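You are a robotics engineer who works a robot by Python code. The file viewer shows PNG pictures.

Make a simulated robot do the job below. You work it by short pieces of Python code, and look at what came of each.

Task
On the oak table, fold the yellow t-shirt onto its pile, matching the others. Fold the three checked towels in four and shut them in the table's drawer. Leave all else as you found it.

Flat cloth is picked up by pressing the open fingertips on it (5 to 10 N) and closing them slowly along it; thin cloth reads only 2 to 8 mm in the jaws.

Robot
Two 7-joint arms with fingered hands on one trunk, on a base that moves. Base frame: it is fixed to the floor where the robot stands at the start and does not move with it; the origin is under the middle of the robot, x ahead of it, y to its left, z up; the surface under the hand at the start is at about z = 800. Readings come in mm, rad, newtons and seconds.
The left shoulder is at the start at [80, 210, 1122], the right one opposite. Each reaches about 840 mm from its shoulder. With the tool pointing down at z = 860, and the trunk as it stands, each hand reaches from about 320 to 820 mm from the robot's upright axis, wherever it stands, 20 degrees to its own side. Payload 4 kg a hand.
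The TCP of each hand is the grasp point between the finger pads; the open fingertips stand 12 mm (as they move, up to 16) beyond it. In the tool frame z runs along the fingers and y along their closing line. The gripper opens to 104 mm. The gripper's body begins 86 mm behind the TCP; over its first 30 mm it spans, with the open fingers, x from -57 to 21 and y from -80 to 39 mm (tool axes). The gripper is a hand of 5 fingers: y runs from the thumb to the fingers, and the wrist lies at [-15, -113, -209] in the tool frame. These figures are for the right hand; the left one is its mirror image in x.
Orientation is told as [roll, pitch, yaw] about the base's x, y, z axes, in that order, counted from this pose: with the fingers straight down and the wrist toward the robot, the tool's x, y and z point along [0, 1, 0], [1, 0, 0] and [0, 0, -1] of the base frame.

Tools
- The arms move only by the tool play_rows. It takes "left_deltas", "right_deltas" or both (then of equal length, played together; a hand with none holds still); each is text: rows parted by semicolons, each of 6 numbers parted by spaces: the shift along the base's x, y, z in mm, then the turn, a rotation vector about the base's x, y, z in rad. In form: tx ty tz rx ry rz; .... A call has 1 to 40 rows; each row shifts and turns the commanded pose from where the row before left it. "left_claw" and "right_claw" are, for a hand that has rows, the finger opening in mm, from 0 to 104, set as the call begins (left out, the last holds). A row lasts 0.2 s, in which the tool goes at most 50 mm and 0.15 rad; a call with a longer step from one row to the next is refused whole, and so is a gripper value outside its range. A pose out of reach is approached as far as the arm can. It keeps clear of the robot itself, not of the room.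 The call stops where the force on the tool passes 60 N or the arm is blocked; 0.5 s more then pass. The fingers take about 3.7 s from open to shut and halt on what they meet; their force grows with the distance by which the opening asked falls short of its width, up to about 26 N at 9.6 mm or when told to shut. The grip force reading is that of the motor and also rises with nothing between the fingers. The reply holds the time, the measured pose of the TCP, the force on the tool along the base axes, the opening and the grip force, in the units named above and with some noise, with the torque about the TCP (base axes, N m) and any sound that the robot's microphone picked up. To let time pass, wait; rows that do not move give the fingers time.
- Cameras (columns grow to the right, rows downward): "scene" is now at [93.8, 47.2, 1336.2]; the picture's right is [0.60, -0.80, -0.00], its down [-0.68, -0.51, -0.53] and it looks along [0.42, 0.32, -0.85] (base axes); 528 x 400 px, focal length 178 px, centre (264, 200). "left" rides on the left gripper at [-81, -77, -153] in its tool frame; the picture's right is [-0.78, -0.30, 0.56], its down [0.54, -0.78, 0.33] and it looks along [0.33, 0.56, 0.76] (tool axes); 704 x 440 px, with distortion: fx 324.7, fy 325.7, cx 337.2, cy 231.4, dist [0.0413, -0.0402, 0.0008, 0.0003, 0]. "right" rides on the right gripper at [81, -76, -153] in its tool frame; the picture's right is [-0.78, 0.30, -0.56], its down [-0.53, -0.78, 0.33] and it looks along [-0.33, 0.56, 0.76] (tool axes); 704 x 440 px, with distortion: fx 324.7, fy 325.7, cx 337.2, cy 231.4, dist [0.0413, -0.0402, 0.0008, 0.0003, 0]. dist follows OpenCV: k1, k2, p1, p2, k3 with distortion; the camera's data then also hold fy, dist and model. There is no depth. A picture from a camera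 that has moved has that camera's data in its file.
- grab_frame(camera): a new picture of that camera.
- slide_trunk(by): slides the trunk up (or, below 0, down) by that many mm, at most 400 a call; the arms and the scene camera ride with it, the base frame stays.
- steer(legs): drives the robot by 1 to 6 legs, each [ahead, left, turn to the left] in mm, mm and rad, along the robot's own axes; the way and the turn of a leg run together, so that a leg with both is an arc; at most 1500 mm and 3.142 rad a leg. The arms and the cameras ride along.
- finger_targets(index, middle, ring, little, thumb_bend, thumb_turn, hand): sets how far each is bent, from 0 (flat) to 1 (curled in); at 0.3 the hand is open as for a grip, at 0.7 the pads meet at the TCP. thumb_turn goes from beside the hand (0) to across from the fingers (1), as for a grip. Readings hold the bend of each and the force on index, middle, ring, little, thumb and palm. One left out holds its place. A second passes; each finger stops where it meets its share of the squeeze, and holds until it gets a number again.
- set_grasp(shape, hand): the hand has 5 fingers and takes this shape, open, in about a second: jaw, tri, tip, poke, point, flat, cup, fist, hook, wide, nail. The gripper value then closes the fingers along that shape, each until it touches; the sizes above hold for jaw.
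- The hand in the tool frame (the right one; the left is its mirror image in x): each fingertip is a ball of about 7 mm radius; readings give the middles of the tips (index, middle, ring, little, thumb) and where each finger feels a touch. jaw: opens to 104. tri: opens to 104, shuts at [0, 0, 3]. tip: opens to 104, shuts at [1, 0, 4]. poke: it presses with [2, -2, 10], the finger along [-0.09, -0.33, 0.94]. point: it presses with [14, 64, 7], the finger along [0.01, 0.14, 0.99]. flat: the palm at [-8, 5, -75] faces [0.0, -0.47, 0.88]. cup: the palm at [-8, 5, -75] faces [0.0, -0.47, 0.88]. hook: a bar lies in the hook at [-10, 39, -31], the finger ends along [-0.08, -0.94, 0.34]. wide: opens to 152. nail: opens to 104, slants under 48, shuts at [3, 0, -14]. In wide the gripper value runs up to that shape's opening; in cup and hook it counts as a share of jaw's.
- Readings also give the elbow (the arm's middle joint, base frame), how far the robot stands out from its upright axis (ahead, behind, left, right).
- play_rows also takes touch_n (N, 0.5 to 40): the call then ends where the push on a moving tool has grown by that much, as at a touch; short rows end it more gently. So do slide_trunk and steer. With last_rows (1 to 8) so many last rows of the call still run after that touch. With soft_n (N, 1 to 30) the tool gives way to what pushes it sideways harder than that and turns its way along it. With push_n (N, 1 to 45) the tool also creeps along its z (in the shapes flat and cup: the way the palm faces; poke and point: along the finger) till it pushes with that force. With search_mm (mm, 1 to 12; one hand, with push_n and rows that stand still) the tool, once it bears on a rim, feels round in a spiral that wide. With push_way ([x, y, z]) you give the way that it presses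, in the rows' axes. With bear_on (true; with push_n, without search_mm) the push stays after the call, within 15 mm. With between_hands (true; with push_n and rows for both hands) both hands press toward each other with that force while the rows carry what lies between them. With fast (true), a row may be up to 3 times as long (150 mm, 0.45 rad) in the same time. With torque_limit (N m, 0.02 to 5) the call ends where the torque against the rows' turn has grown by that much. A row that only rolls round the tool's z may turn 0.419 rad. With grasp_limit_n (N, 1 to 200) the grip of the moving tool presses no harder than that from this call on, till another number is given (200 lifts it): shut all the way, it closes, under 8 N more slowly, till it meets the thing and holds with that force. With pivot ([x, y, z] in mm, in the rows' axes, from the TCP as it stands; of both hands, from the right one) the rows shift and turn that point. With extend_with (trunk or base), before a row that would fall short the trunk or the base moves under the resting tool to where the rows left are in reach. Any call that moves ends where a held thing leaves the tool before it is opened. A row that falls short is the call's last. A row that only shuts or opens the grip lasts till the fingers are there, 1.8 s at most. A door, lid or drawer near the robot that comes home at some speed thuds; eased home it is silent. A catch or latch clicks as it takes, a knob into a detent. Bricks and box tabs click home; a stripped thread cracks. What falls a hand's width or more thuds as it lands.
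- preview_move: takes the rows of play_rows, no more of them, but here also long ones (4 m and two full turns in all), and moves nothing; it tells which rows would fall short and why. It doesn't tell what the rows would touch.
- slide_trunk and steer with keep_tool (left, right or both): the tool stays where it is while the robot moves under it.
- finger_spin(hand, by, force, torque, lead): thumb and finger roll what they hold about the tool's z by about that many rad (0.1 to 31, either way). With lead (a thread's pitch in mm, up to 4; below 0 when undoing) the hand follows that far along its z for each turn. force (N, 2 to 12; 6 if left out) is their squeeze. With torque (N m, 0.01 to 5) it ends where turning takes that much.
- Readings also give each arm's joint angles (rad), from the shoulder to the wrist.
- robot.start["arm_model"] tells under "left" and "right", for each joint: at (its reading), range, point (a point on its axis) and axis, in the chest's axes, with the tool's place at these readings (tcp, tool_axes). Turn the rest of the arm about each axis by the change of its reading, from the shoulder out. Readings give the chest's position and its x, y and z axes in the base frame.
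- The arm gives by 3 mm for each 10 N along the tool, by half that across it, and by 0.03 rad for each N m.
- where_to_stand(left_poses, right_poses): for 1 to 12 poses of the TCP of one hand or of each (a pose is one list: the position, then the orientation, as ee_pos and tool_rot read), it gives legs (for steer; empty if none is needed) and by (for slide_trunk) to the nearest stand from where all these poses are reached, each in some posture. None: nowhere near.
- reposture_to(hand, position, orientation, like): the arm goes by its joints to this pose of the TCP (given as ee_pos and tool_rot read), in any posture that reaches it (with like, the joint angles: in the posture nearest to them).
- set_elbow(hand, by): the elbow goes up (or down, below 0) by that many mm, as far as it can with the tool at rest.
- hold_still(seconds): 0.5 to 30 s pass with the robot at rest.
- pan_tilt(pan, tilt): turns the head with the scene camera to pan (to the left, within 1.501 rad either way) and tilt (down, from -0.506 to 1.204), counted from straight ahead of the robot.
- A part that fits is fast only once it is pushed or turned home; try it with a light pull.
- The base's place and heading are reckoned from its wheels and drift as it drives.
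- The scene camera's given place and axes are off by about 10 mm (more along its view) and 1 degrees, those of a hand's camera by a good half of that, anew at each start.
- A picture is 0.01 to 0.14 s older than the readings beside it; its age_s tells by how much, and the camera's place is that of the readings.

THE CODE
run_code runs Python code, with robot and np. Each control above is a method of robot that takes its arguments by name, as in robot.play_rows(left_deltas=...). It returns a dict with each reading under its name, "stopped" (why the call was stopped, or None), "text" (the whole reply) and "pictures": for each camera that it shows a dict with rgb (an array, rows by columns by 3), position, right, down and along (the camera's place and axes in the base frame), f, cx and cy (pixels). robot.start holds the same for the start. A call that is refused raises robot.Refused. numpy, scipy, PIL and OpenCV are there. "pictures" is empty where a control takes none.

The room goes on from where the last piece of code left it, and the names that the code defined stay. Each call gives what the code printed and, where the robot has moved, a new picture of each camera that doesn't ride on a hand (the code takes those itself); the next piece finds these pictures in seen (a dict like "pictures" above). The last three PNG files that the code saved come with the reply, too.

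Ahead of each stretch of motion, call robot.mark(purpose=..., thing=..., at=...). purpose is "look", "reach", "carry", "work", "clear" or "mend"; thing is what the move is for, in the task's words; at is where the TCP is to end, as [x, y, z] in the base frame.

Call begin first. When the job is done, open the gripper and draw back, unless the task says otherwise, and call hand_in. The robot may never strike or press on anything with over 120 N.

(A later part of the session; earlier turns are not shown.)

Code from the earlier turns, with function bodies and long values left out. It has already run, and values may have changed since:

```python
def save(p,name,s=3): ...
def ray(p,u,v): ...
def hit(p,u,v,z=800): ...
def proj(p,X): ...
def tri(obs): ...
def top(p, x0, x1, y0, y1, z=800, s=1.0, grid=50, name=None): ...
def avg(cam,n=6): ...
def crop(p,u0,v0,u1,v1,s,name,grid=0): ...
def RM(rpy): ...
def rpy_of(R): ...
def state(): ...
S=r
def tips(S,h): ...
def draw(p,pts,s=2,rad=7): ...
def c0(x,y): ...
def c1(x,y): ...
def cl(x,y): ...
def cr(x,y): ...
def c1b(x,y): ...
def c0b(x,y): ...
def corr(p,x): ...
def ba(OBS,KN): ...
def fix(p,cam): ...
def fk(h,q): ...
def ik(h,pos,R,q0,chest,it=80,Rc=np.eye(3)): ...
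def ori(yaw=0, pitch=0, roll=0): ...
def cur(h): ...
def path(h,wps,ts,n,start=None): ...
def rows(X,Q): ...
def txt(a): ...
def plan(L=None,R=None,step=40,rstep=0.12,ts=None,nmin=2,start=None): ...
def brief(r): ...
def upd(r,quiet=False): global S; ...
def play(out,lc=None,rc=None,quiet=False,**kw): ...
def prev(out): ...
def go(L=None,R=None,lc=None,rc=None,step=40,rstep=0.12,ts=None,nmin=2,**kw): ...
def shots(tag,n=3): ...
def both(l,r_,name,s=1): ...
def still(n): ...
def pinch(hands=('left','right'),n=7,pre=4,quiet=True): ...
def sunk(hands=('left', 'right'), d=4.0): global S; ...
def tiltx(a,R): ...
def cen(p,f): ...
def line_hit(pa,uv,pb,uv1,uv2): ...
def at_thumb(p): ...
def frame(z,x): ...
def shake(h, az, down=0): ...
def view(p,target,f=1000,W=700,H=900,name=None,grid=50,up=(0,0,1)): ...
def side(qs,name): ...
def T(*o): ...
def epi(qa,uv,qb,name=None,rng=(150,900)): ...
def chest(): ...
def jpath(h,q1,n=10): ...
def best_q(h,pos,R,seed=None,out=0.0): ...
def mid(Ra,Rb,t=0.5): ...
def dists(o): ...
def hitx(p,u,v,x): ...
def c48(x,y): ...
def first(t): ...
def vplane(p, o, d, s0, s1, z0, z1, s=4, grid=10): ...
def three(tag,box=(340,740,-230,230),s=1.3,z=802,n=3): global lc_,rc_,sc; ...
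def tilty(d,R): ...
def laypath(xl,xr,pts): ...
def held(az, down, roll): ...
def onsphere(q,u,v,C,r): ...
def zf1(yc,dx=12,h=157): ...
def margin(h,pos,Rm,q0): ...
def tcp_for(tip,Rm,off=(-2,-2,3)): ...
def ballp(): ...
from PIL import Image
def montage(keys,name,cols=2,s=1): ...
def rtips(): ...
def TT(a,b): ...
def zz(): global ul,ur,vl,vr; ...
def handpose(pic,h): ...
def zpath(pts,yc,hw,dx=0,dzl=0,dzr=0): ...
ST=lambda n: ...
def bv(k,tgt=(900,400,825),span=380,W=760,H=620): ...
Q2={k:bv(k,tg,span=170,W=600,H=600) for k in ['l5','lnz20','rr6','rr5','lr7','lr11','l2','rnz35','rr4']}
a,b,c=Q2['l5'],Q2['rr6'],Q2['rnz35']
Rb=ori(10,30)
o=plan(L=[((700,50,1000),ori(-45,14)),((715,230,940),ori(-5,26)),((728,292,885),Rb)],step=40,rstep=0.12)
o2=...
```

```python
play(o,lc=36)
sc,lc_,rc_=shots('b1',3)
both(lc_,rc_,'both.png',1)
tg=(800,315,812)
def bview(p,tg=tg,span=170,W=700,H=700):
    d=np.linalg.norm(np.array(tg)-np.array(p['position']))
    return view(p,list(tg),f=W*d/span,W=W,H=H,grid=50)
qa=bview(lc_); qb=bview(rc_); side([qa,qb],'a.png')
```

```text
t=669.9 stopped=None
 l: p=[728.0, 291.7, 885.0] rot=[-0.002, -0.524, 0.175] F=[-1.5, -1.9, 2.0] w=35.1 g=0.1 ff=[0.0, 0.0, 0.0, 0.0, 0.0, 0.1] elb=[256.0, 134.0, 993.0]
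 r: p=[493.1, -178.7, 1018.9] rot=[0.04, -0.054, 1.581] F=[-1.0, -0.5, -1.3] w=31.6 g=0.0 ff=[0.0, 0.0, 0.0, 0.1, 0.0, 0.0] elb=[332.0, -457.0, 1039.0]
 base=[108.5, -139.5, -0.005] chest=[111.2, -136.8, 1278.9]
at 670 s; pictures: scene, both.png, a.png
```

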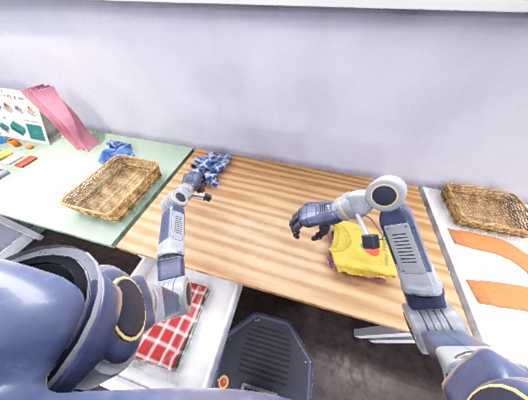

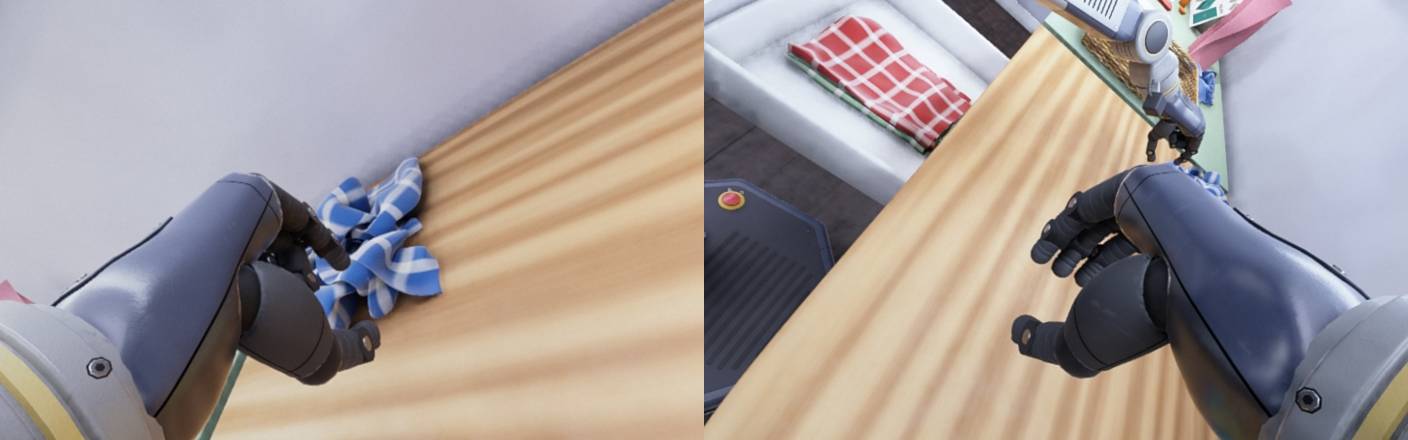

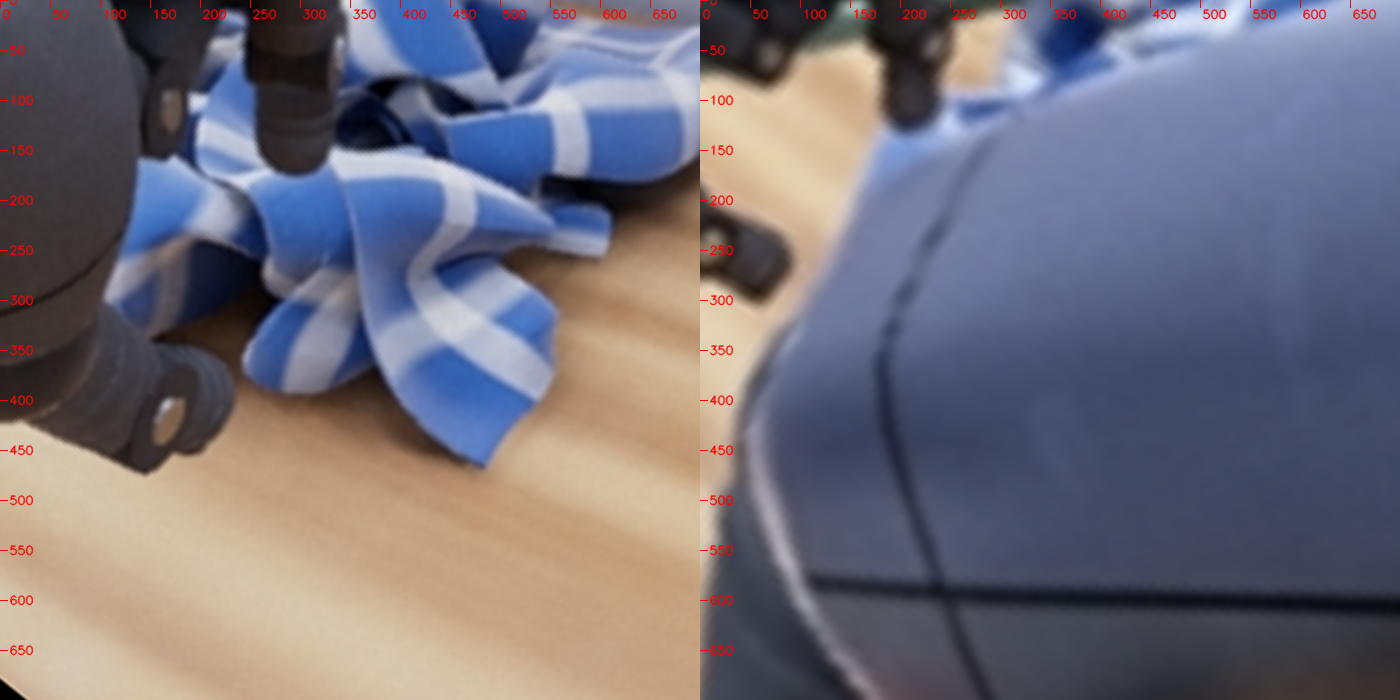

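```python
c0=hit(qa,484,467,801.5); print('corner',np.round(c0,1))
print('E2',np.round(hit(qa,535,403,802),1),np.round(hit(qa,555,375,803),1))
for (u,v) in [(440,440),(410,410),(388,380),(373,340),(357,260)]:
    print((u,v),[np.round(hitx(qa,u,v,c0[0]+dx),1) for dx in (0,3)])
# shift the early views so that their corner coincides, then triangulate the raised edge
import copy
def shifted(q,uv):
    q=dict(q); X=hit(q,uv[0],uv[1],801.5); q['position']=np.array(q['position'])+(c0-X); return q
a2=shifted(Q2['l5'],(266,408)); b2=shifted(Q2['rr6'],(394,381))
T((qa,388,380),(a2,227,318),(b2,278,312)); T((qa,373,340),(a2,223,283),(b2,265,280)); T((qa,432,305),(a2,322,272),(b2,305,272))
T((qa,535,403),(a2,360,374),(b2,391,328)); T((qa,500,262),(a2,410,245),(b2,340,242))
```

```text
corner [790.1 272.9 801.5]
E2 [816.9 272.7 802. ] [828.4 272.7 803. ]
(440, 440) [array([790.1, 284.4, 804.4]), array([793.1, 285.9, 801.5])]
(410, 410) [array([790.1, 292.5, 809.8]), array([793.1, 294.1, 807. ])]
(388, 380) [array([790.1, 298.5, 816. ]), array([793.1, 300.2, 813.4])]
(373, 340) [array([790.1, 302.7, 825.8]), array([793.1, 304.4, 823.3])]
(357, 260) [array([790.1, 307. , 845.6]), array([793.1, 308.8, 843.4])]
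[790.5 300.2 817.1] [2.0, 4.5, 6.4]
[791.2 304.3 826.6] [1.9, 3.9, 5.8]
[817.7 299.6 819.7] [2.5, 1.6, 1.2]
[819.  273.3 801. ] [0.6, 0.1, 0.5]
[842. 293. 821.] [2.9, 3.2, 5.0]
at 670 s; pictures: none, as the robot has not moved
```

```python
Rb2=tiltx(15,ori(0,30))
th=np.array(S['left_fingertips'][4]); ix=np.array(S['left_fingertips'][0]); print(th,ix)
def tcp_thumb(X,Rm): return np.array(X)-Rm@th
p1=tcp_thumb((768,297,812),Rb2); p2=tcp_thumb((780,297.5,808.8),Rb2); p3=tcp_thumb((795,297.5,808.8),Rb2)
print(p1.round(1),p3.round(1),(p3+Rb2@ix).round(1))
robot.mark(purpose='reach',thing='blue checked towel: free corner',at=[float(x) for x in p3.round()])
o=plan(L=[(p1,Rb2),(p2,Rb2),(p3,Rb2)],step=12,rstep=0.06)
pv=prev(o)
if 'every row is in reach' in pv['text']: play(o)
print(tips(S,'left').round(1))
sc,lc_,rc_=shots('b2',3)
tg=(803,295,815)
qa=bview(lc_,tg,130); qb=bview(rc_,tg,200); side([qa,qb],'a.png')
```

```text
[ -0.3 -26.6   2.4] [ 0.5 25.2  4. ]
[789.8 293.3 826.9] [816.8 293.8 823.7] [840.7 291.9 832.7]
preview 11 rows: every row is in reach
left fingertips at the last pose, as now bent (base frame): [[840.0, 292.0, 832.0], [790.0, 293.0, 863.0], [783.0, 307.0, 872.0], [779.0, 316.0, 881.0], [796.0, 298.0, 808.0]]
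t=672.5 stopped=None
 l: p=[817.7, 293.4, 823.9] rot=[0.3, -0.501, -0.143] F=[-3.2, 0.6, 3.0] w=34.3 g=0.1 ff=[0.0, 0.0, 0.0, 0.0, 2.3, 0.0] elb=[348.0, 168.0, 1042.0]
 r: p=[492.9, -178.9, 1018.9] rot=[0.04, -0.056, 1.581] F=[-1.0, -0.6, -1.4] w=31.6 g=0.2 ff=[0.1, 0.0, 0.0, 0.0, 0.1, 0.0] elb=[332.0, -457.0, 1039.0]
 base=[108.4, -139.5, -0.005] chest=[111.2, -137.1, 1279.0]
[[841.6 291.6 832.8]
 [789.9 292.  864. ]
 [784.2 305.8 872.5]
 [780.3 315.4 881.7]
 [797.5 298.1 810.1]]
at 672 s; pictures: scene, a.png
```

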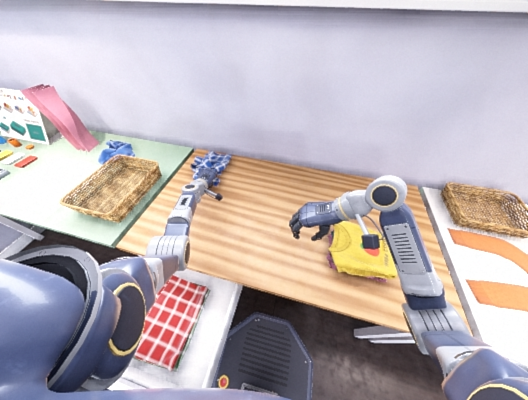

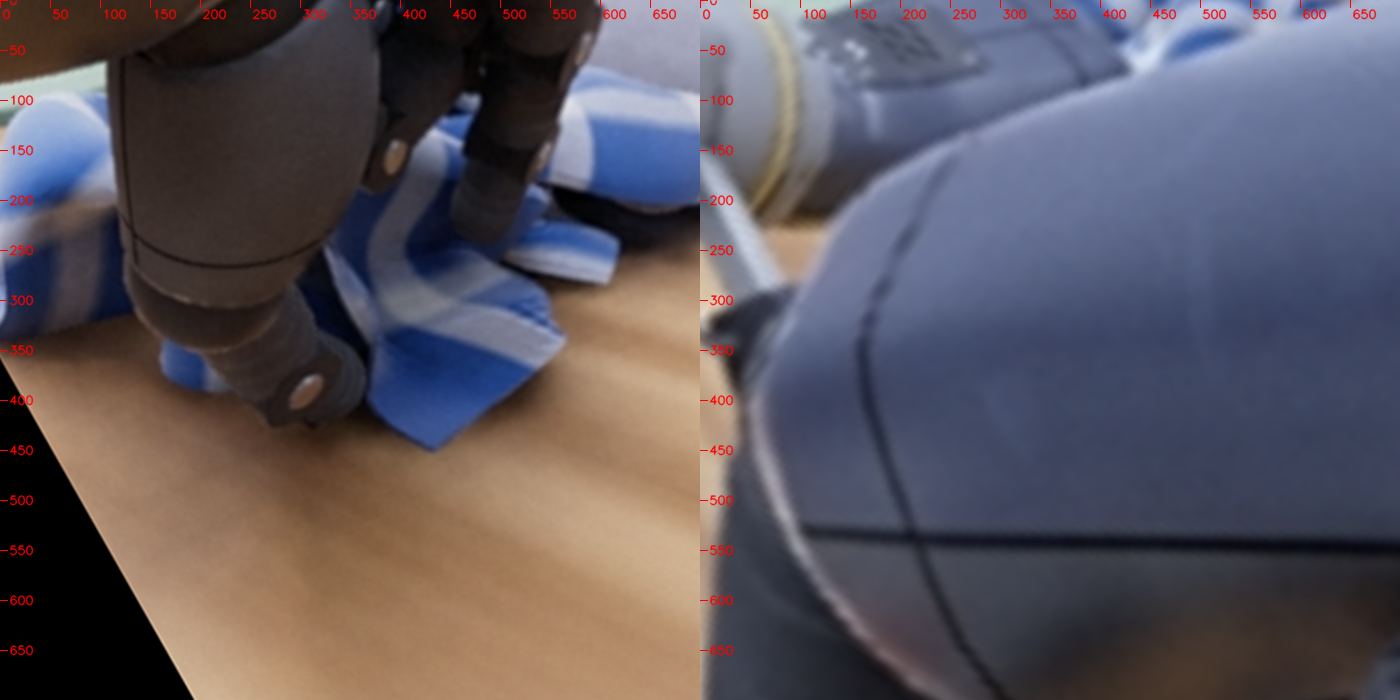

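```python
qa=bview(lc_,(806,295,813),70,900,900)
im=qa['rgb'].copy()
import cv2
for t in tips(S,'left')[[0,4]]:
    u,v=proj(qa,t)[:2]; d=np.linalg.norm(t-np.array(qa['position']))
    cv2.circle(im,(int(u),int(v)),int(qa['f']*7/d),(255,255,0),1)
im=np.clip((im/255.)**0.6*255,0,255).astype(np.uint8)
Image.fromarray(im).save('a.png')
print(np.round(hit(qa,*proj(qa,hit(bview(lc_,(803,295,815),130),434,449,801.5))[:2],801.5),1))
```

```text
[802.5 275.1 801.5]
at 672 s; pictures: a.png
```

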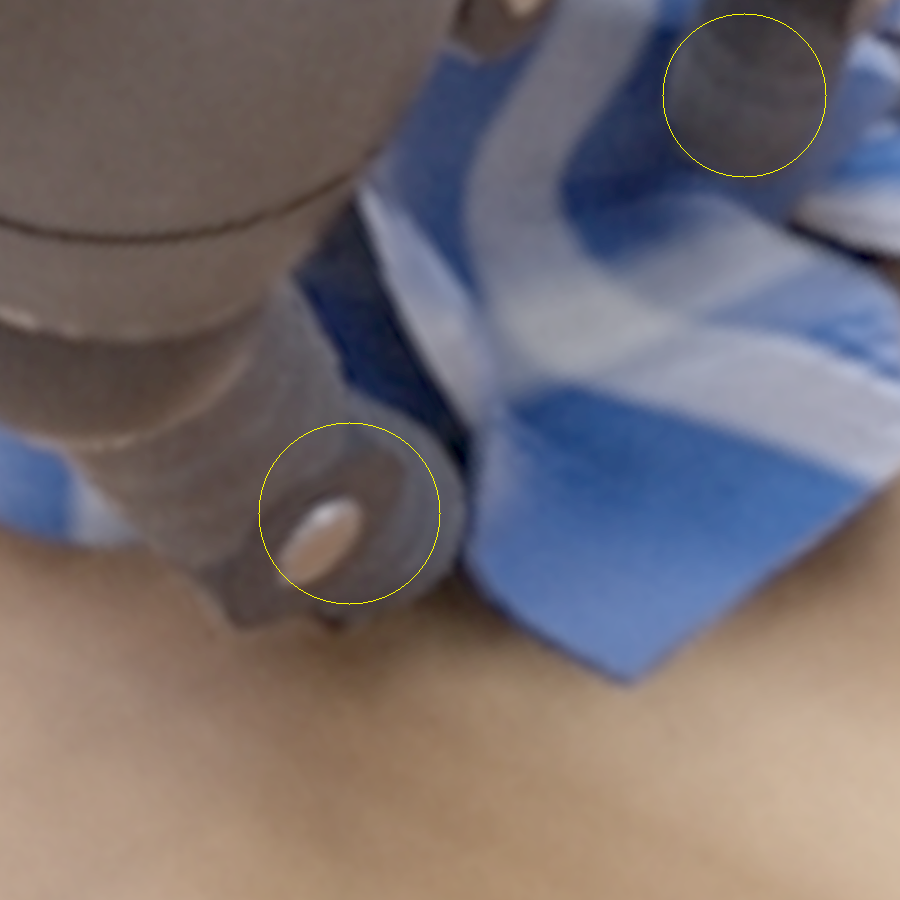

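```python
q=bview(lc_,(803,295,815),130)
for uv,z in [((434,449),801.5),((540,362),802),((565,340),803),((548,305),810),((500,262),820)]: print(uv,np.round(hit(q,*uv,z),1))
Rb3=tiltx(15,ori(-8,0))
th2=np.array([0,-21,3.]); p4=np.array([797,295,810.5])-Rb3@th2
print(p4,p4+Rb3@np.array([0,20.5,4.5]))
o=plan(L=[(p4,Rb3)],step=8,rstep=0.08)
pv=prev(o)
```

```text
(434, 449) [802.5 275.1 801.5]
(540, 362) [843.2 276.4 802. ]
(565, 340) [853.7 276.3 803. ]
(548, 305) [853.6 281.  810. ]
(500, 262) [846.6 289.5 820. ]
[817.796 291.4   812.641] [838.096 289.809 807.556]
preview 8 rows: every row is in reach
left fingertips at the last pose, as now bent (base frame): [[841.0, 290.0, 807.0], [814.0, 289.0, 860.0], [813.0, 303.0, 872.0], [813.0, 312.0, 881.0], [792.0, 297.0, 810.0]]
at 672 s; pictures: scene
```

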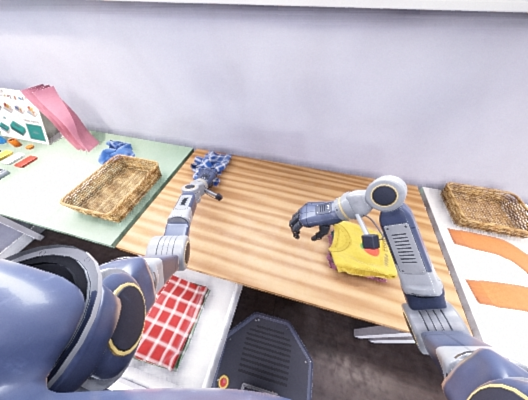

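```python
Rb3=tiltx(15,ori(-8,3))
th2=np.array([0,-21.5,3.]); p4=np.array([796.5,294,811.5])-Rb3@th2
pm_R=mid(Rb2,Rb3,0.5); pm=np.array([796.5,296,811])-pm_R@np.array([0,-23,2.8])
print(p4,p4+Rb3@np.array([0,20.5,4.5]))
robot.mark(purpose='reach',thing='blue checked towel: free corner',at=[float(x) for x in p4.round()])
o=plan(L=[(pm,pm_R),(p4,Rb3)],step=8,rstep=0.07)
pv=prev(o)
if 'every row is in reach' in pv['text']:
    play(o,lc=28,quiet=True)
    upd(robot.play_rows(left_deltas=ST(5),push_n=7))
print(tips(S,'left').round(1),S['left_torque'])
sc,lc_,rc_=shots('b3',3)
def closeup(tg,span=90,name='a.png',h='left'):
    p=lc_ if h=='left' else rc_
    qa=bview(p,tg,span,900,900); im=qa['rgb'].copy()
    for t in tips(S,h)[[0,4]]:
        u,v=proj(qa,t)[:2]; d=np.linalg.norm(t-np.array(qa['position']))
        cv2.circle(im,(int(u),int(v)),int(qa['f']*7/d),(255,255,0),1)
    Image.fromarray(np.clip((im/255.)**0.7*255,0,255).astype(np.uint8)).save(name); return qa
qa=closeup((817,290,810),110)
```

```text
[817.606 290.068 814.713] [838.112 288.17  810.663]
preview 8 rows: every row is in reach
left fingertips at the last pose, as now bent (base frame): [[841.0, 288.0, 811.0], [811.0, 288.0, 862.0], [810.0, 302.0, 873.0], [810.0, 311.0, 883.0], [792.0, 296.0, 811.0]]
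t=673.3 stopped=stopped in row 3 (left hand): the held thing left the tool; the commanded pose is now the measured one
 l: p=[817.3, 293.1, 820.3] rot=[0.286, -0.344, -0.15] F=[-1.5, 1.4, 0.7] w=24.6 g=0.0 ff=[0.0, 0.0, 0.1, 0.0, 0.1, 0.1] elb=[357.0, 198.0, 1064.0]
 r: p=[493.1, -178.7, 1019.0] rot=[0.04, -0.054, 1.581] F=[-0.4, 0.7, -0.5] w=31.6 g=0.1 ff=[0.1, 0.0, 0.1, 0.1, 0.0, 0.1] elb=[332.0, -457.0, 1039.0]
 base=[108.5, -139.5, -0.005] chest=[111.8, -136.8, 1279.1]
t=674.5 stopped=None
 l: p=[819.6, 294.9, 818.9] rot=[0.286, -0.346, -0.148] F=[-3.0, 0.1, 6.0] w=28.7 g=0.1 ff=[0.0, 0.0, 0.0, 0.0, 5.4, 0.0] elb=[363.0, 196.0, 1068.0]
 r: p=[492.5, -179.0, 1019.0] rot=[0.04, -0.056, 1.581] F=[0.1, 0.9, -0.3] w=31.6 g=0.0 ff=[0.0, 0.1, 0.0, 0.1, 0.0, 0.0] elb=[332.0, -457.0, 1039.0]
 base=[108.4, -139.5, -0.005] chest=[110.5, -137.3, 1279.2]
[[840.8 293.  822.5]
 [799.9 294.1 862.7]
 [794.7 307.2 873.5]
 [791.4 317.6 883.1]
 [800.6 299.4 808.6]] [-0.07, -0.02, -0.07]
at 675 s; pictures: scene, a.png
```

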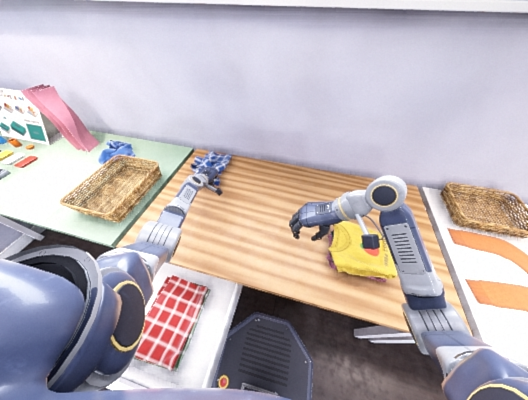

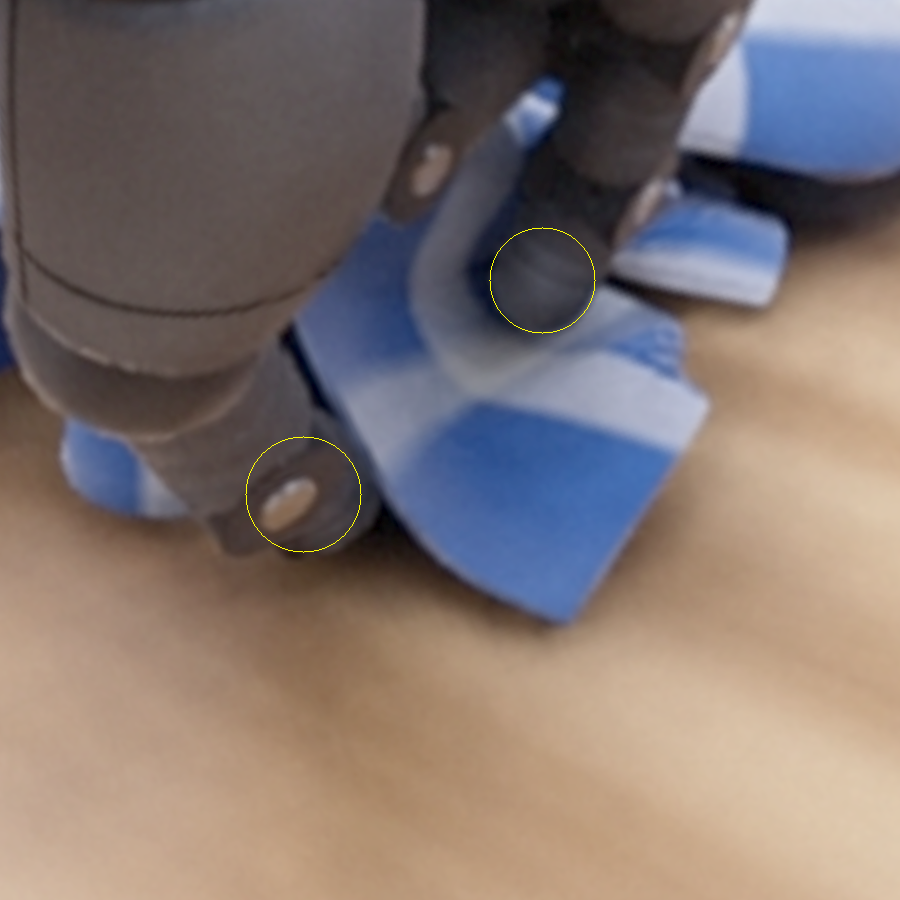

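```python
th=np.array(S['left_fingertips'][4]); print(th)
p4=np.array([800,297,810.5])-Rb3@np.array([0,-22,3.])
sunk(('left',),2)
o=plan(L=[(p4,Rb3)],step=8,rstep=0.07)
pv=prev(o)
if 'every row is in reach' in pv['text']:
    play(o)
print(tips(S,'left').round(1),S['left_torque'])
sc,lc_,rc_=shots('b4',3)
qa=closeup((820,292,810),110)
```

```text
[  0.7 -21.8   3.4]
preview 6 rows: every row is in reach
left fingertips at the last pose, as now bent (base frame): [[840.0, 289.0, 809.0], [814.0, 289.0, 860.0], [813.0, 302.0, 873.0], [814.0, 312.0, 882.0], [799.0, 296.0, 810.0]]
t=675.9 stopped=None
 l: p=[819.4, 290.5, 813.5] rot=[0.26, -0.051, -0.154] F=[1.0, 1.1, 3.2] w=28.8 g=0.0 ff=[0.1, 0.0, 0.1, 0.1, 1.8, 0.1] elb=[422.0, 185.0, 1127.0]
 r: p=[493.5, -179.0, 1018.8] rot=[0.04, -0.056, 1.581] F=[-0.9, 1.0, -0.4] w=31.6 g=0.2 ff=[0.1, 0.1, 0.0, 0.1, 0.0, 0.1] elb=[332.0, -457.0, 1039.0]
 base=[108.5, -139.5, -0.005] chest=[112.3, -137.2, 1279.1]
[[840.7 288.3 810.7]
 [813.3 288.9 861.1]
 [811.7 301.9 873.2]
 [811.4 312.1 883.5]
 [797.4 294.5 807.6]] [-0.03, -0.12, 0.02]
at 676 s; pictures: scene, a.png
```

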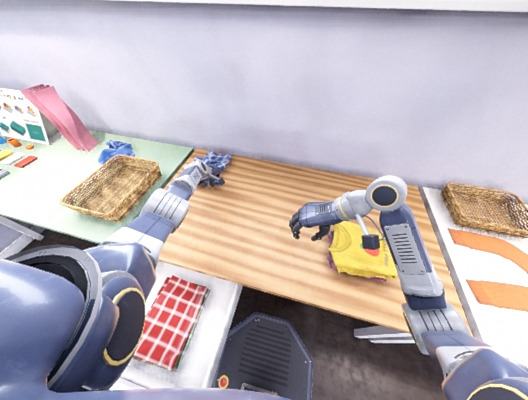

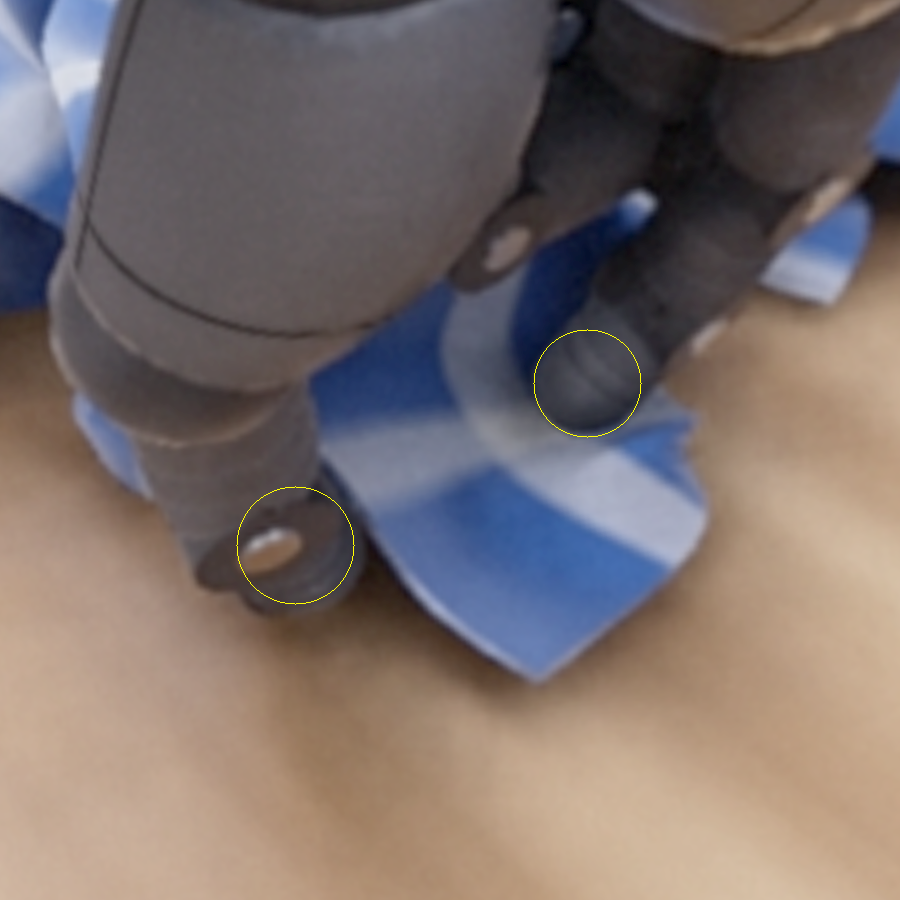

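```python
robot.mark(purpose='work',thing='blue checked towel: pinch its corner',at=[815,290,850])
ax=np.array([np.sin(np.radians(8)),np.cos(np.radians(8)),0])*np.radians(4)/2
upd(robot.play_rows(left_deltas='; '.join(['0 0 -0.6 %.4f %.4f %.4f'%tuple(ax)]*2)+'; '+ST(2),push_n=7),quiet=True)
print(tips(S,'left').round(1)[[0,4]],S['left_torque'],S['left_ft_force'])
upd(robot.play_rows(left_deltas=ST(2),push_n=7,left_claw=0))
sunk(('left',),3)
p,Rm=cur('left')
o=plan(L=[(p+[-3,-3,40],Rm)],step=12); play(o)
sc,lc_,rc_=shots('b5',3)
qa=closeup(cur('left')[0],130)
```

```text
[[839.5 289.  810.2]
 [794.7 294.4 809.3]] [-0.16, 0.06, -0.01] [0.6, 0.3, 2.5]
t=678.9 stopped=None
 l: p=[817.3, 291.1, 813.0] rot=[0.265, -0.04, -0.145] F=[0.4, 0.2, 5.1] w=0.0 g=26.1 ff=[0.0, 0.1, 0.0, 0.0, 0.0, 0.0] elb=[422.0, 185.0, 1127.0]
 r: p=[492.9, -179.0, 1019.0] rot=[0.04, -0.056, 1.581] F=[-0.4, 0.8, 0.1] w=31.6 g=0.0 ff=[0.0, 0.0, 0.0, 0.0, 0.1, 0.1] elb=[332.0, -457.0, 1039.0]
 base=[108.5, -139.5, -0.005] chest=[111.4, -137.2, 1279.1]
t=680.1 stopped=None
 l: p=[813.8, 288.7, 850.2] rot=[0.265, -0.037, -0.145] F=[-0.9, 0.7, 0.9] w=0.0 g=25.6 ff=[0.0, 0.0, 0.0, 0.0, 0.0, 0.1] elb=[395.0, 213.0, 1112.0]
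 r: p=[493.1, -178.5, 1019.0] rot=[0.04, -0.054, 1.581] F=[-1.4, 1.3, 0.3] w=31.6 g=0.1 ff=[0.1, 0.0, 0.0, 0.0, 0.0, 0.0] elb=[332.0, -457.0, 1039.0]
 base=[108.5, -139.5, -0.005] chest=[111.9, -136.6, 1279.1]
at 680 s; pictures: scene, a.png
```

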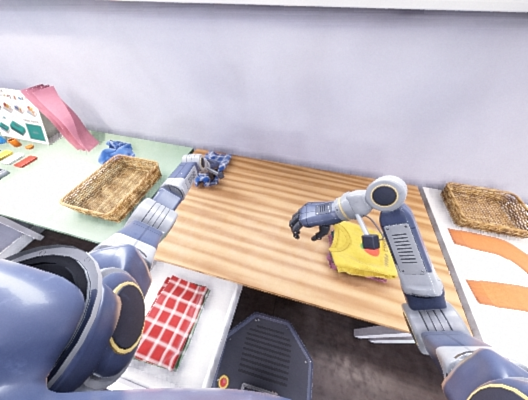

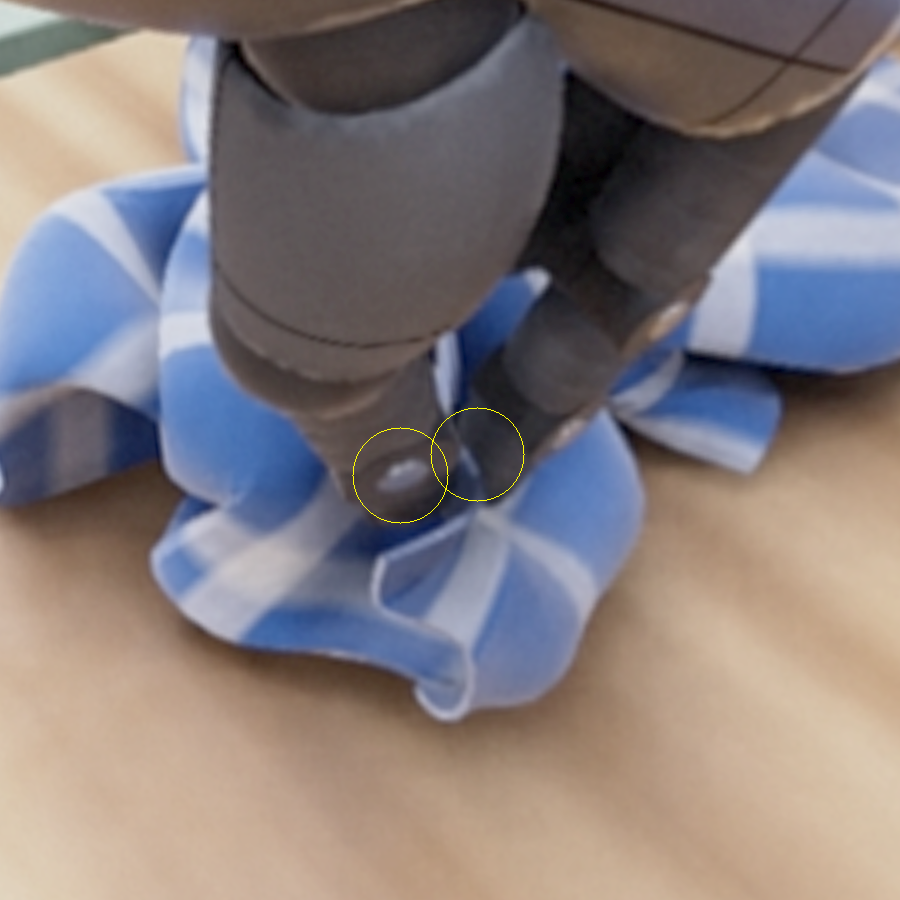

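```python
robot.mark(purpose='work',thing='blue checked towel: hang it from its corner',at=[745,-90,1478])
pL,RL=cur('left'); pR,RR=cur('right')
Rr0=shake('right',65,15)
o=plan(L=[((800,255,980),ori(-12,22)),((775,130,1210),ori(-24,45)),((745,-90,1478),ori(-35,58))],R=[((560,-290,1090),mid(RR,Rr0,0.5)),((670,-385,1155),Rr0)],step=32,rstep=0.1)
pv=prev(o); print(dists(o).round())
if 'every row is in reach' in pv['text']: play(o,rc=38)
sc,lc_,rc_=shots('b6',3)
save(sc,'sc.png',2); both(lc_,rc_,'both.png',1)
```

```text
preview 26 rows: every row is in reach
left fingertips at the last pose, as now bent (base frame): [[748.0, -95.0, 1480.0], [708.0, -54.0, 1509.0], [711.0, -37.0, 1511.0], [714.0, -24.0, 1513.0], [745.0, -88.0, 1471.0]]
right fingertips at the last pose, as now bent (base frame): [[693.0, -391.0, 1160.0], [691.0, -395.0, 1144.0], [689.0, -402.0, 1129.0], [684.0, -418.0, 1117.0], [649.0, -373.0, 1154.0]]
[590. 587. 582. 576. 568. 561. 553. 543. 534. 523. 513. 504. 495. 487. 480. 473. 466. 461. 456. 451. 448. 446. 445. 444. 444. 444.]
t=686.2 stopped=None
 l: p=[745.2, -91.6, 1479.0] rot=[0.01, -1.012, -0.62] F=[-0.8, -0.5, -2.1] w=0.0 g=25.9 ff=[0.0, 0.0, 0.1, 0.0, 0.2, 0.0] elb=[462.0, 191.0, 1242.0]
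 r: p=[670.0, -386.4, 1154.9] rot=[1.311, -0.003, -0.44] F=[-1.3, -0.2, -1.4] w=36.7 g=0.1 ff=[0.0, 0.0, 0.0, 0.0, 0.0, 0.0] elb=[259.0, -445.0, 1003.0]
 base=[108.5, -139.5, -0.005] chest=[111.8, -137.8, 1278.9]
at 687 s; pictures: scene, sc.png, both.png
```

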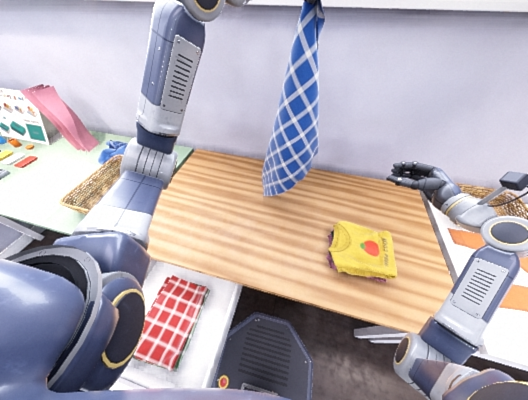

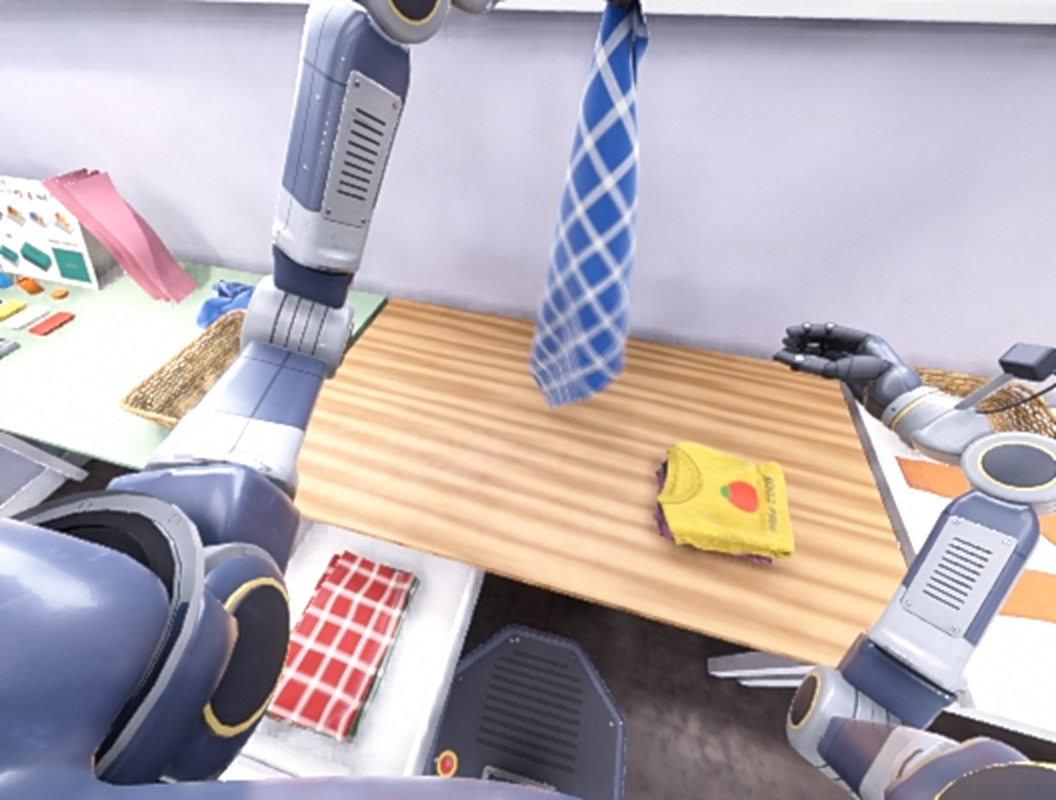

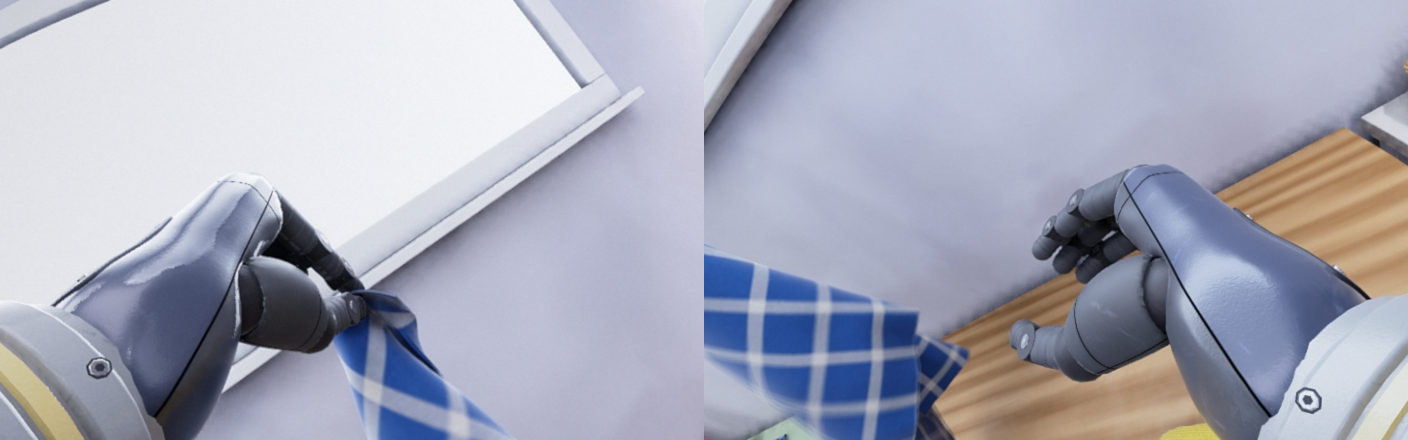

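```python
upd(robot.hold_still(seconds=1.0),quiet=True)
sc,lc_,rc_=shots('b7',3)
q1=view(rc_,[750,-95,1130],f=700,W=600,H=900,grid=50)
q2=view(sc,[750,-95,1150],f=900,W=500,H=900,grid=50)
q3=view(lc_,[745,-92,1420],f=700,W=600,H=900,grid=50)
side([q1,q2,q3],'sv.png')
```

```text
at 691 s; pictures: scene, sv.png
```

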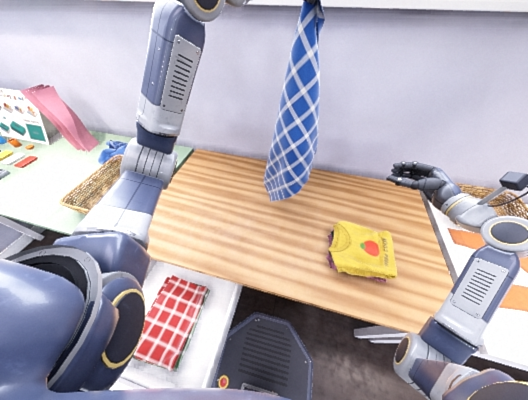

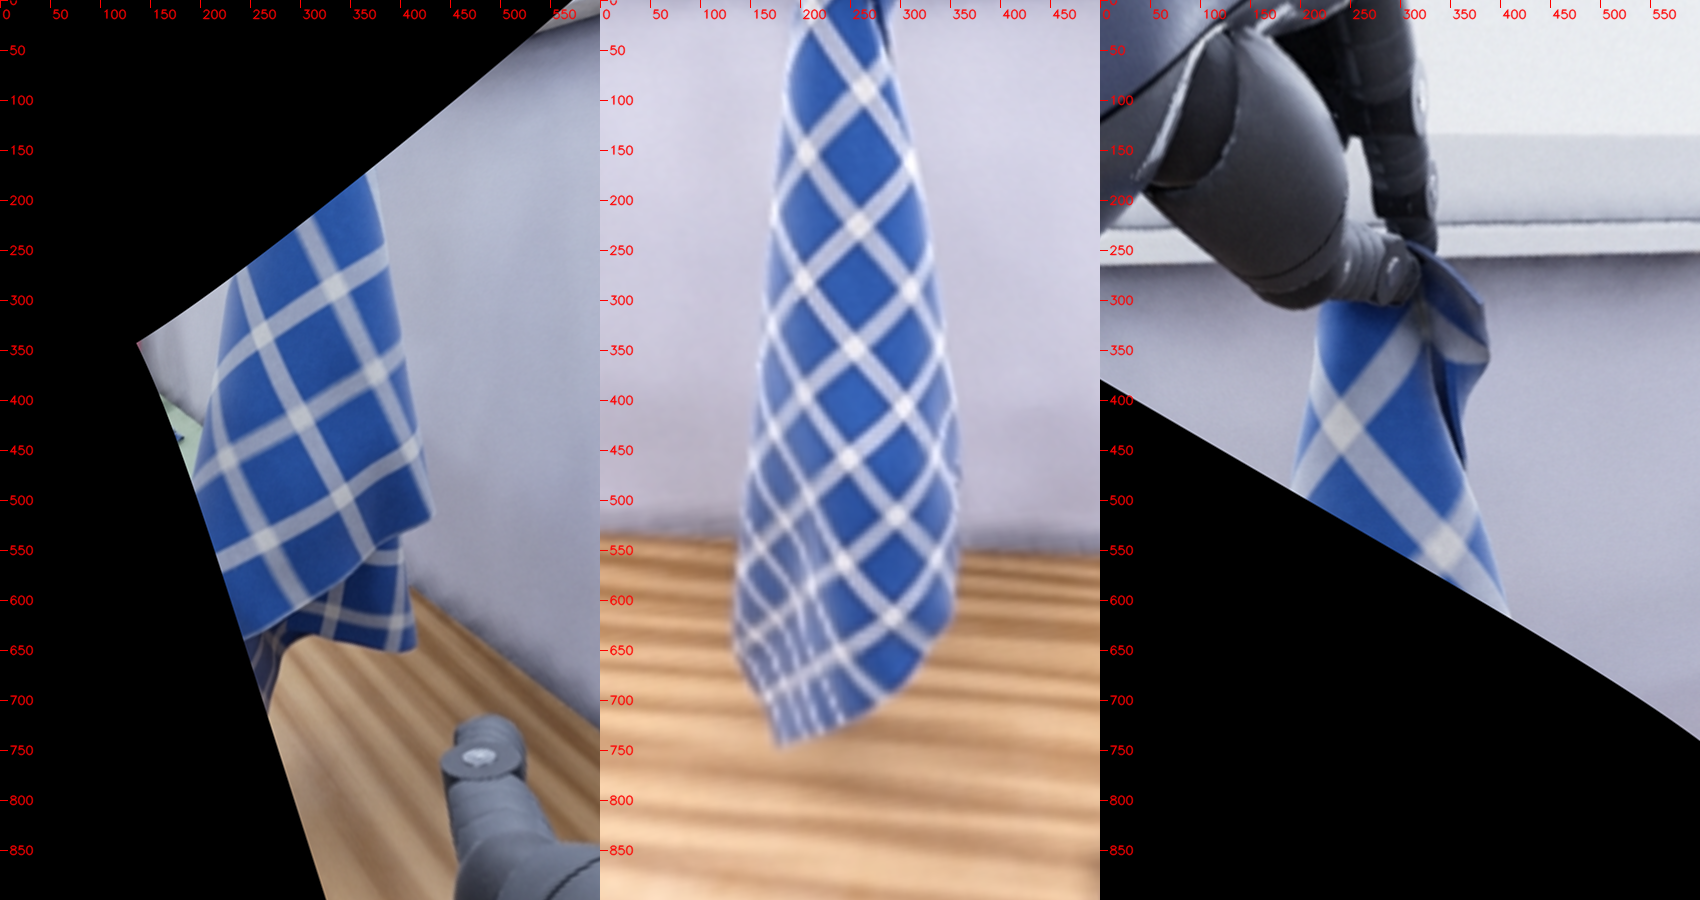

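```python
Rh=held(-67,6,-52); print(Rh.round(2))
pL,RL=cur('left')
for Rx,pp in [(held(-67,6,-52),(716,-130,1482)),(held(-80,6,-75),(700,-140,1482)),(held(-95,6,-90),(680,-150,1482))]:
    o=plan(L=[((730,-110,1481),held(-55,18,-28)),(pp,Rx)],step=20,rstep=0.09)
    pv=robot.preview_move(left_deltas=txt(o['left'])); print(pv['text'].split('\n')[0][:300])
print(S['left_joint angles'], robot.start['arm_model']['left'].keys() if isinstance(robot.start['arm_model']['left'],dict) else '')
```

```text
[[ 0.6  -0.7   0.39]
 [ 0.16 -0.37 -0.92]
 [ 0.78  0.61 -0.1 ]]
every row is in reach
left hand would fall short: row 19 (row 19: joint 4 at its end (1 is at the shoulder); short by 2.0 mm and 0.07 rad; the last pose is in reach with the trunk moved by 100.0 mm; with extend_with the robot looks for a place from which the rows are in reach)
left hand would fall short: row 19, 20, 21, 22, 23 (row 19: joint 4 at its end (1 is at the shoulder); short by 3.0 mm and 0.087 rad; no clear posture reaches the last pose from here; it does with the base 100.0 mm ahead and 0.0 to the left and the trunk moved by 150.0; with extend_with the robot lo
[0.374, 1.504, -0.555, 1.435, 0.941, -0.909, 0.157] dict_keys(['at', 'range', 'point', 'axis', 'slides', 'tcp', 'tool_axes'])
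at 694 s; pictures: scene
```

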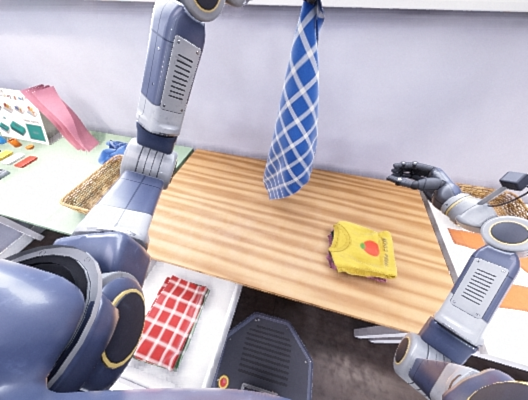

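```python
robot.mark(purpose='work',thing='blue checked towel: turn its second corner to the right hand',at=[716,-130,1482])
o=plan(L=[((730,-110,1481),held(-55,18,-28)),((716,-130,1482),Rh)],step=20,rstep=0.09)
play(o)
sc,lc_,rc_=shots('b8',3)
def hview():
    global q1,q2,q3
    p=cur('left')[0]
    q1=view(rc_,[p[0],p[1],1130],f=700,W=600,H=900,grid=50)
    q2=view(sc,[p[0],p[1],1150],f=900,W=500,H=900,grid=50)
    q3=view(lc_,[p[0],p[1],1400],f=600,W=600,H=900,grid=50)
    side([q1,q2,q3],'sv.png')
hview()
```

```text
t=698.2 stopped=None
 l: p=[714.9, -129.1, 1481.6] rot=[1.436, -0.66, -2.662] F=[-0.1, -0.1, -1.5] w=0.0 g=3.0 ff=[0.0, 0.0, 0.1, 0.0, 0.1, 0.0] elb=[486.0, 110.0, 1257.0]
 r: p=[670.1, -386.4, 1155.1] rot=[1.309, -0.003, -0.44] F=[-1.2, 0.0, -1.3] w=36.7 g=0.0 ff=[0.0, 0.0, 0.0, 0.1, 0.0, 0.0] elb=[258.0, -444.0, 1004.0]
 base=[108.5, -139.5, -0.005] chest=[112.0, -138.0, 1280.0]
at 698 s; pictures: scene, sv.png
```

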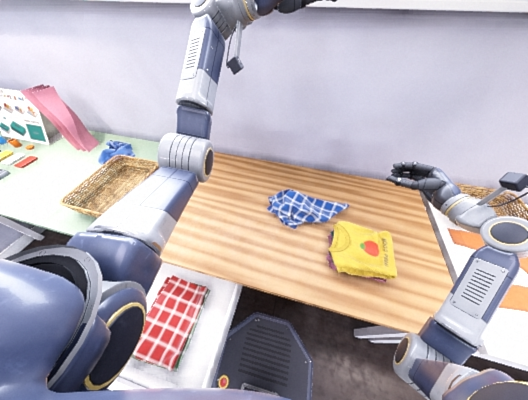

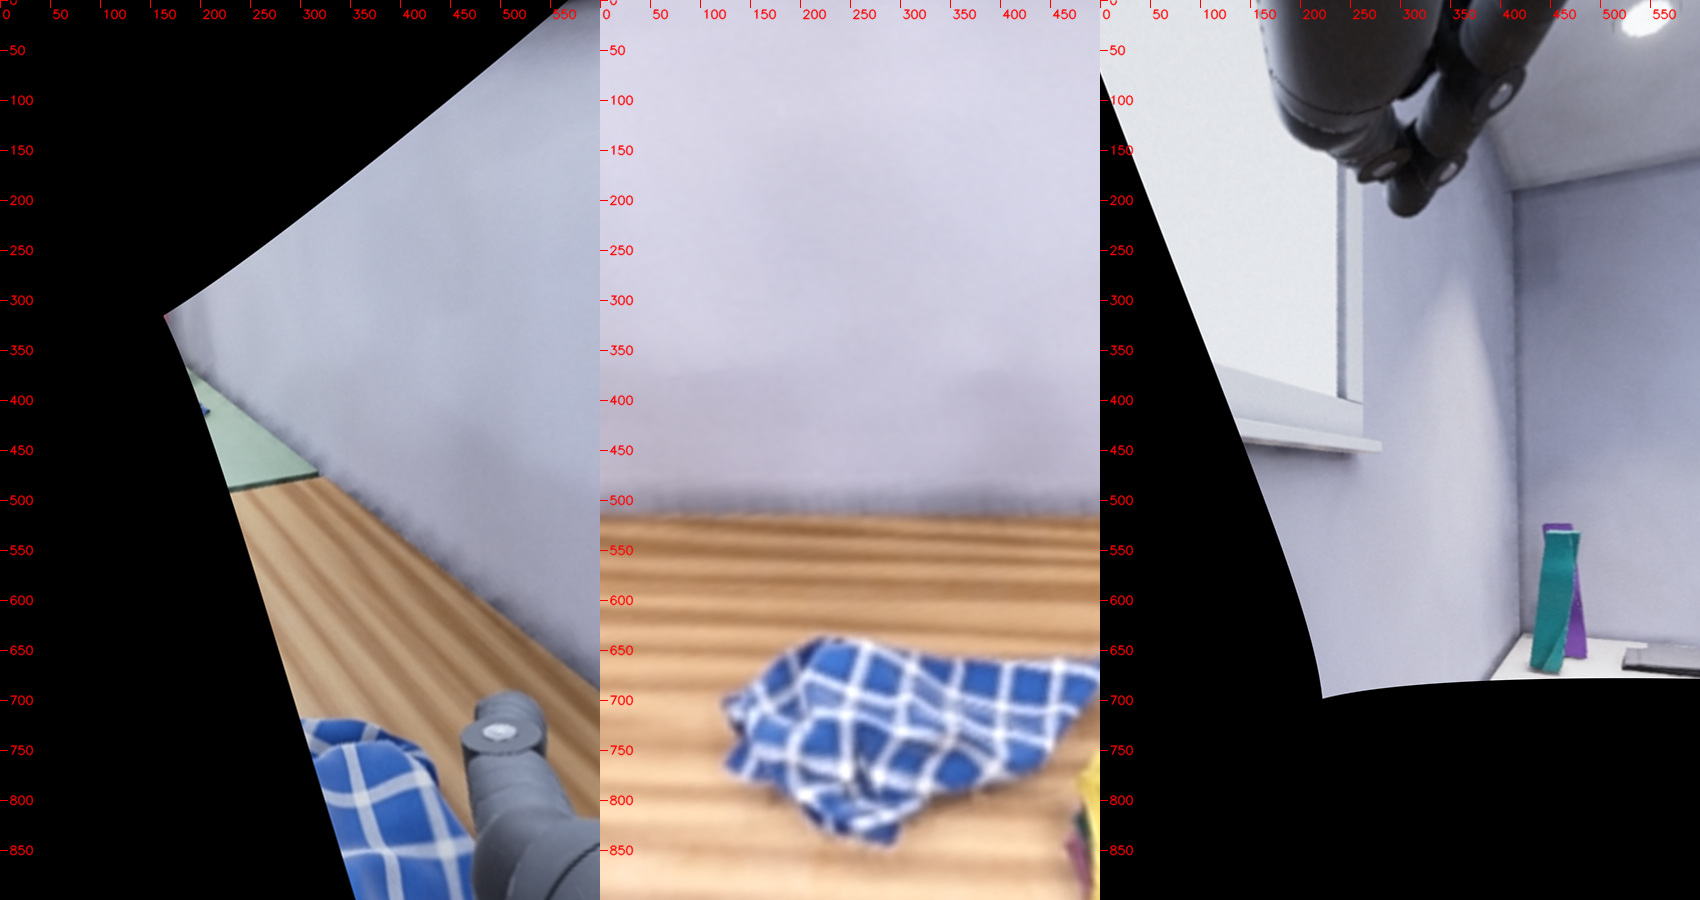

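```python
print(S['text'][-400:])
sc,lc_,rc_=shots('b9',4)
a=top(sc,450,1000,-550,100,z=805,s=1.6,grid=50,name='t1.png')
crop(sc,255,175,405,290,7,'cs.png',grid=10)
both(lc_,rc_,'both.png',1)
```

```text
1.145, 0.682]
right_elbow: [258.0, -444.0, 1004.0]
left joints allow a turn about the tool's z of: [0.524, -1.222]
trunk travel left (down, up): [-654.0, 186.0]
robot x, y, heading: [108.5, -139.5, -0.005]
stands out: [670.0, 270.0, 300.0, 450.0]
chest position: [112.0, -138.0, 1280.0]
chest axes: [[1.0, -0.0018, -0.003], [0.0018, 1.0, 0.0004], [0.003, -0.0004, 1.0]]
head pan, tilt: [0.251, 0.901]
at 698 s; pictures: t1.png, cs.png, both.png
```

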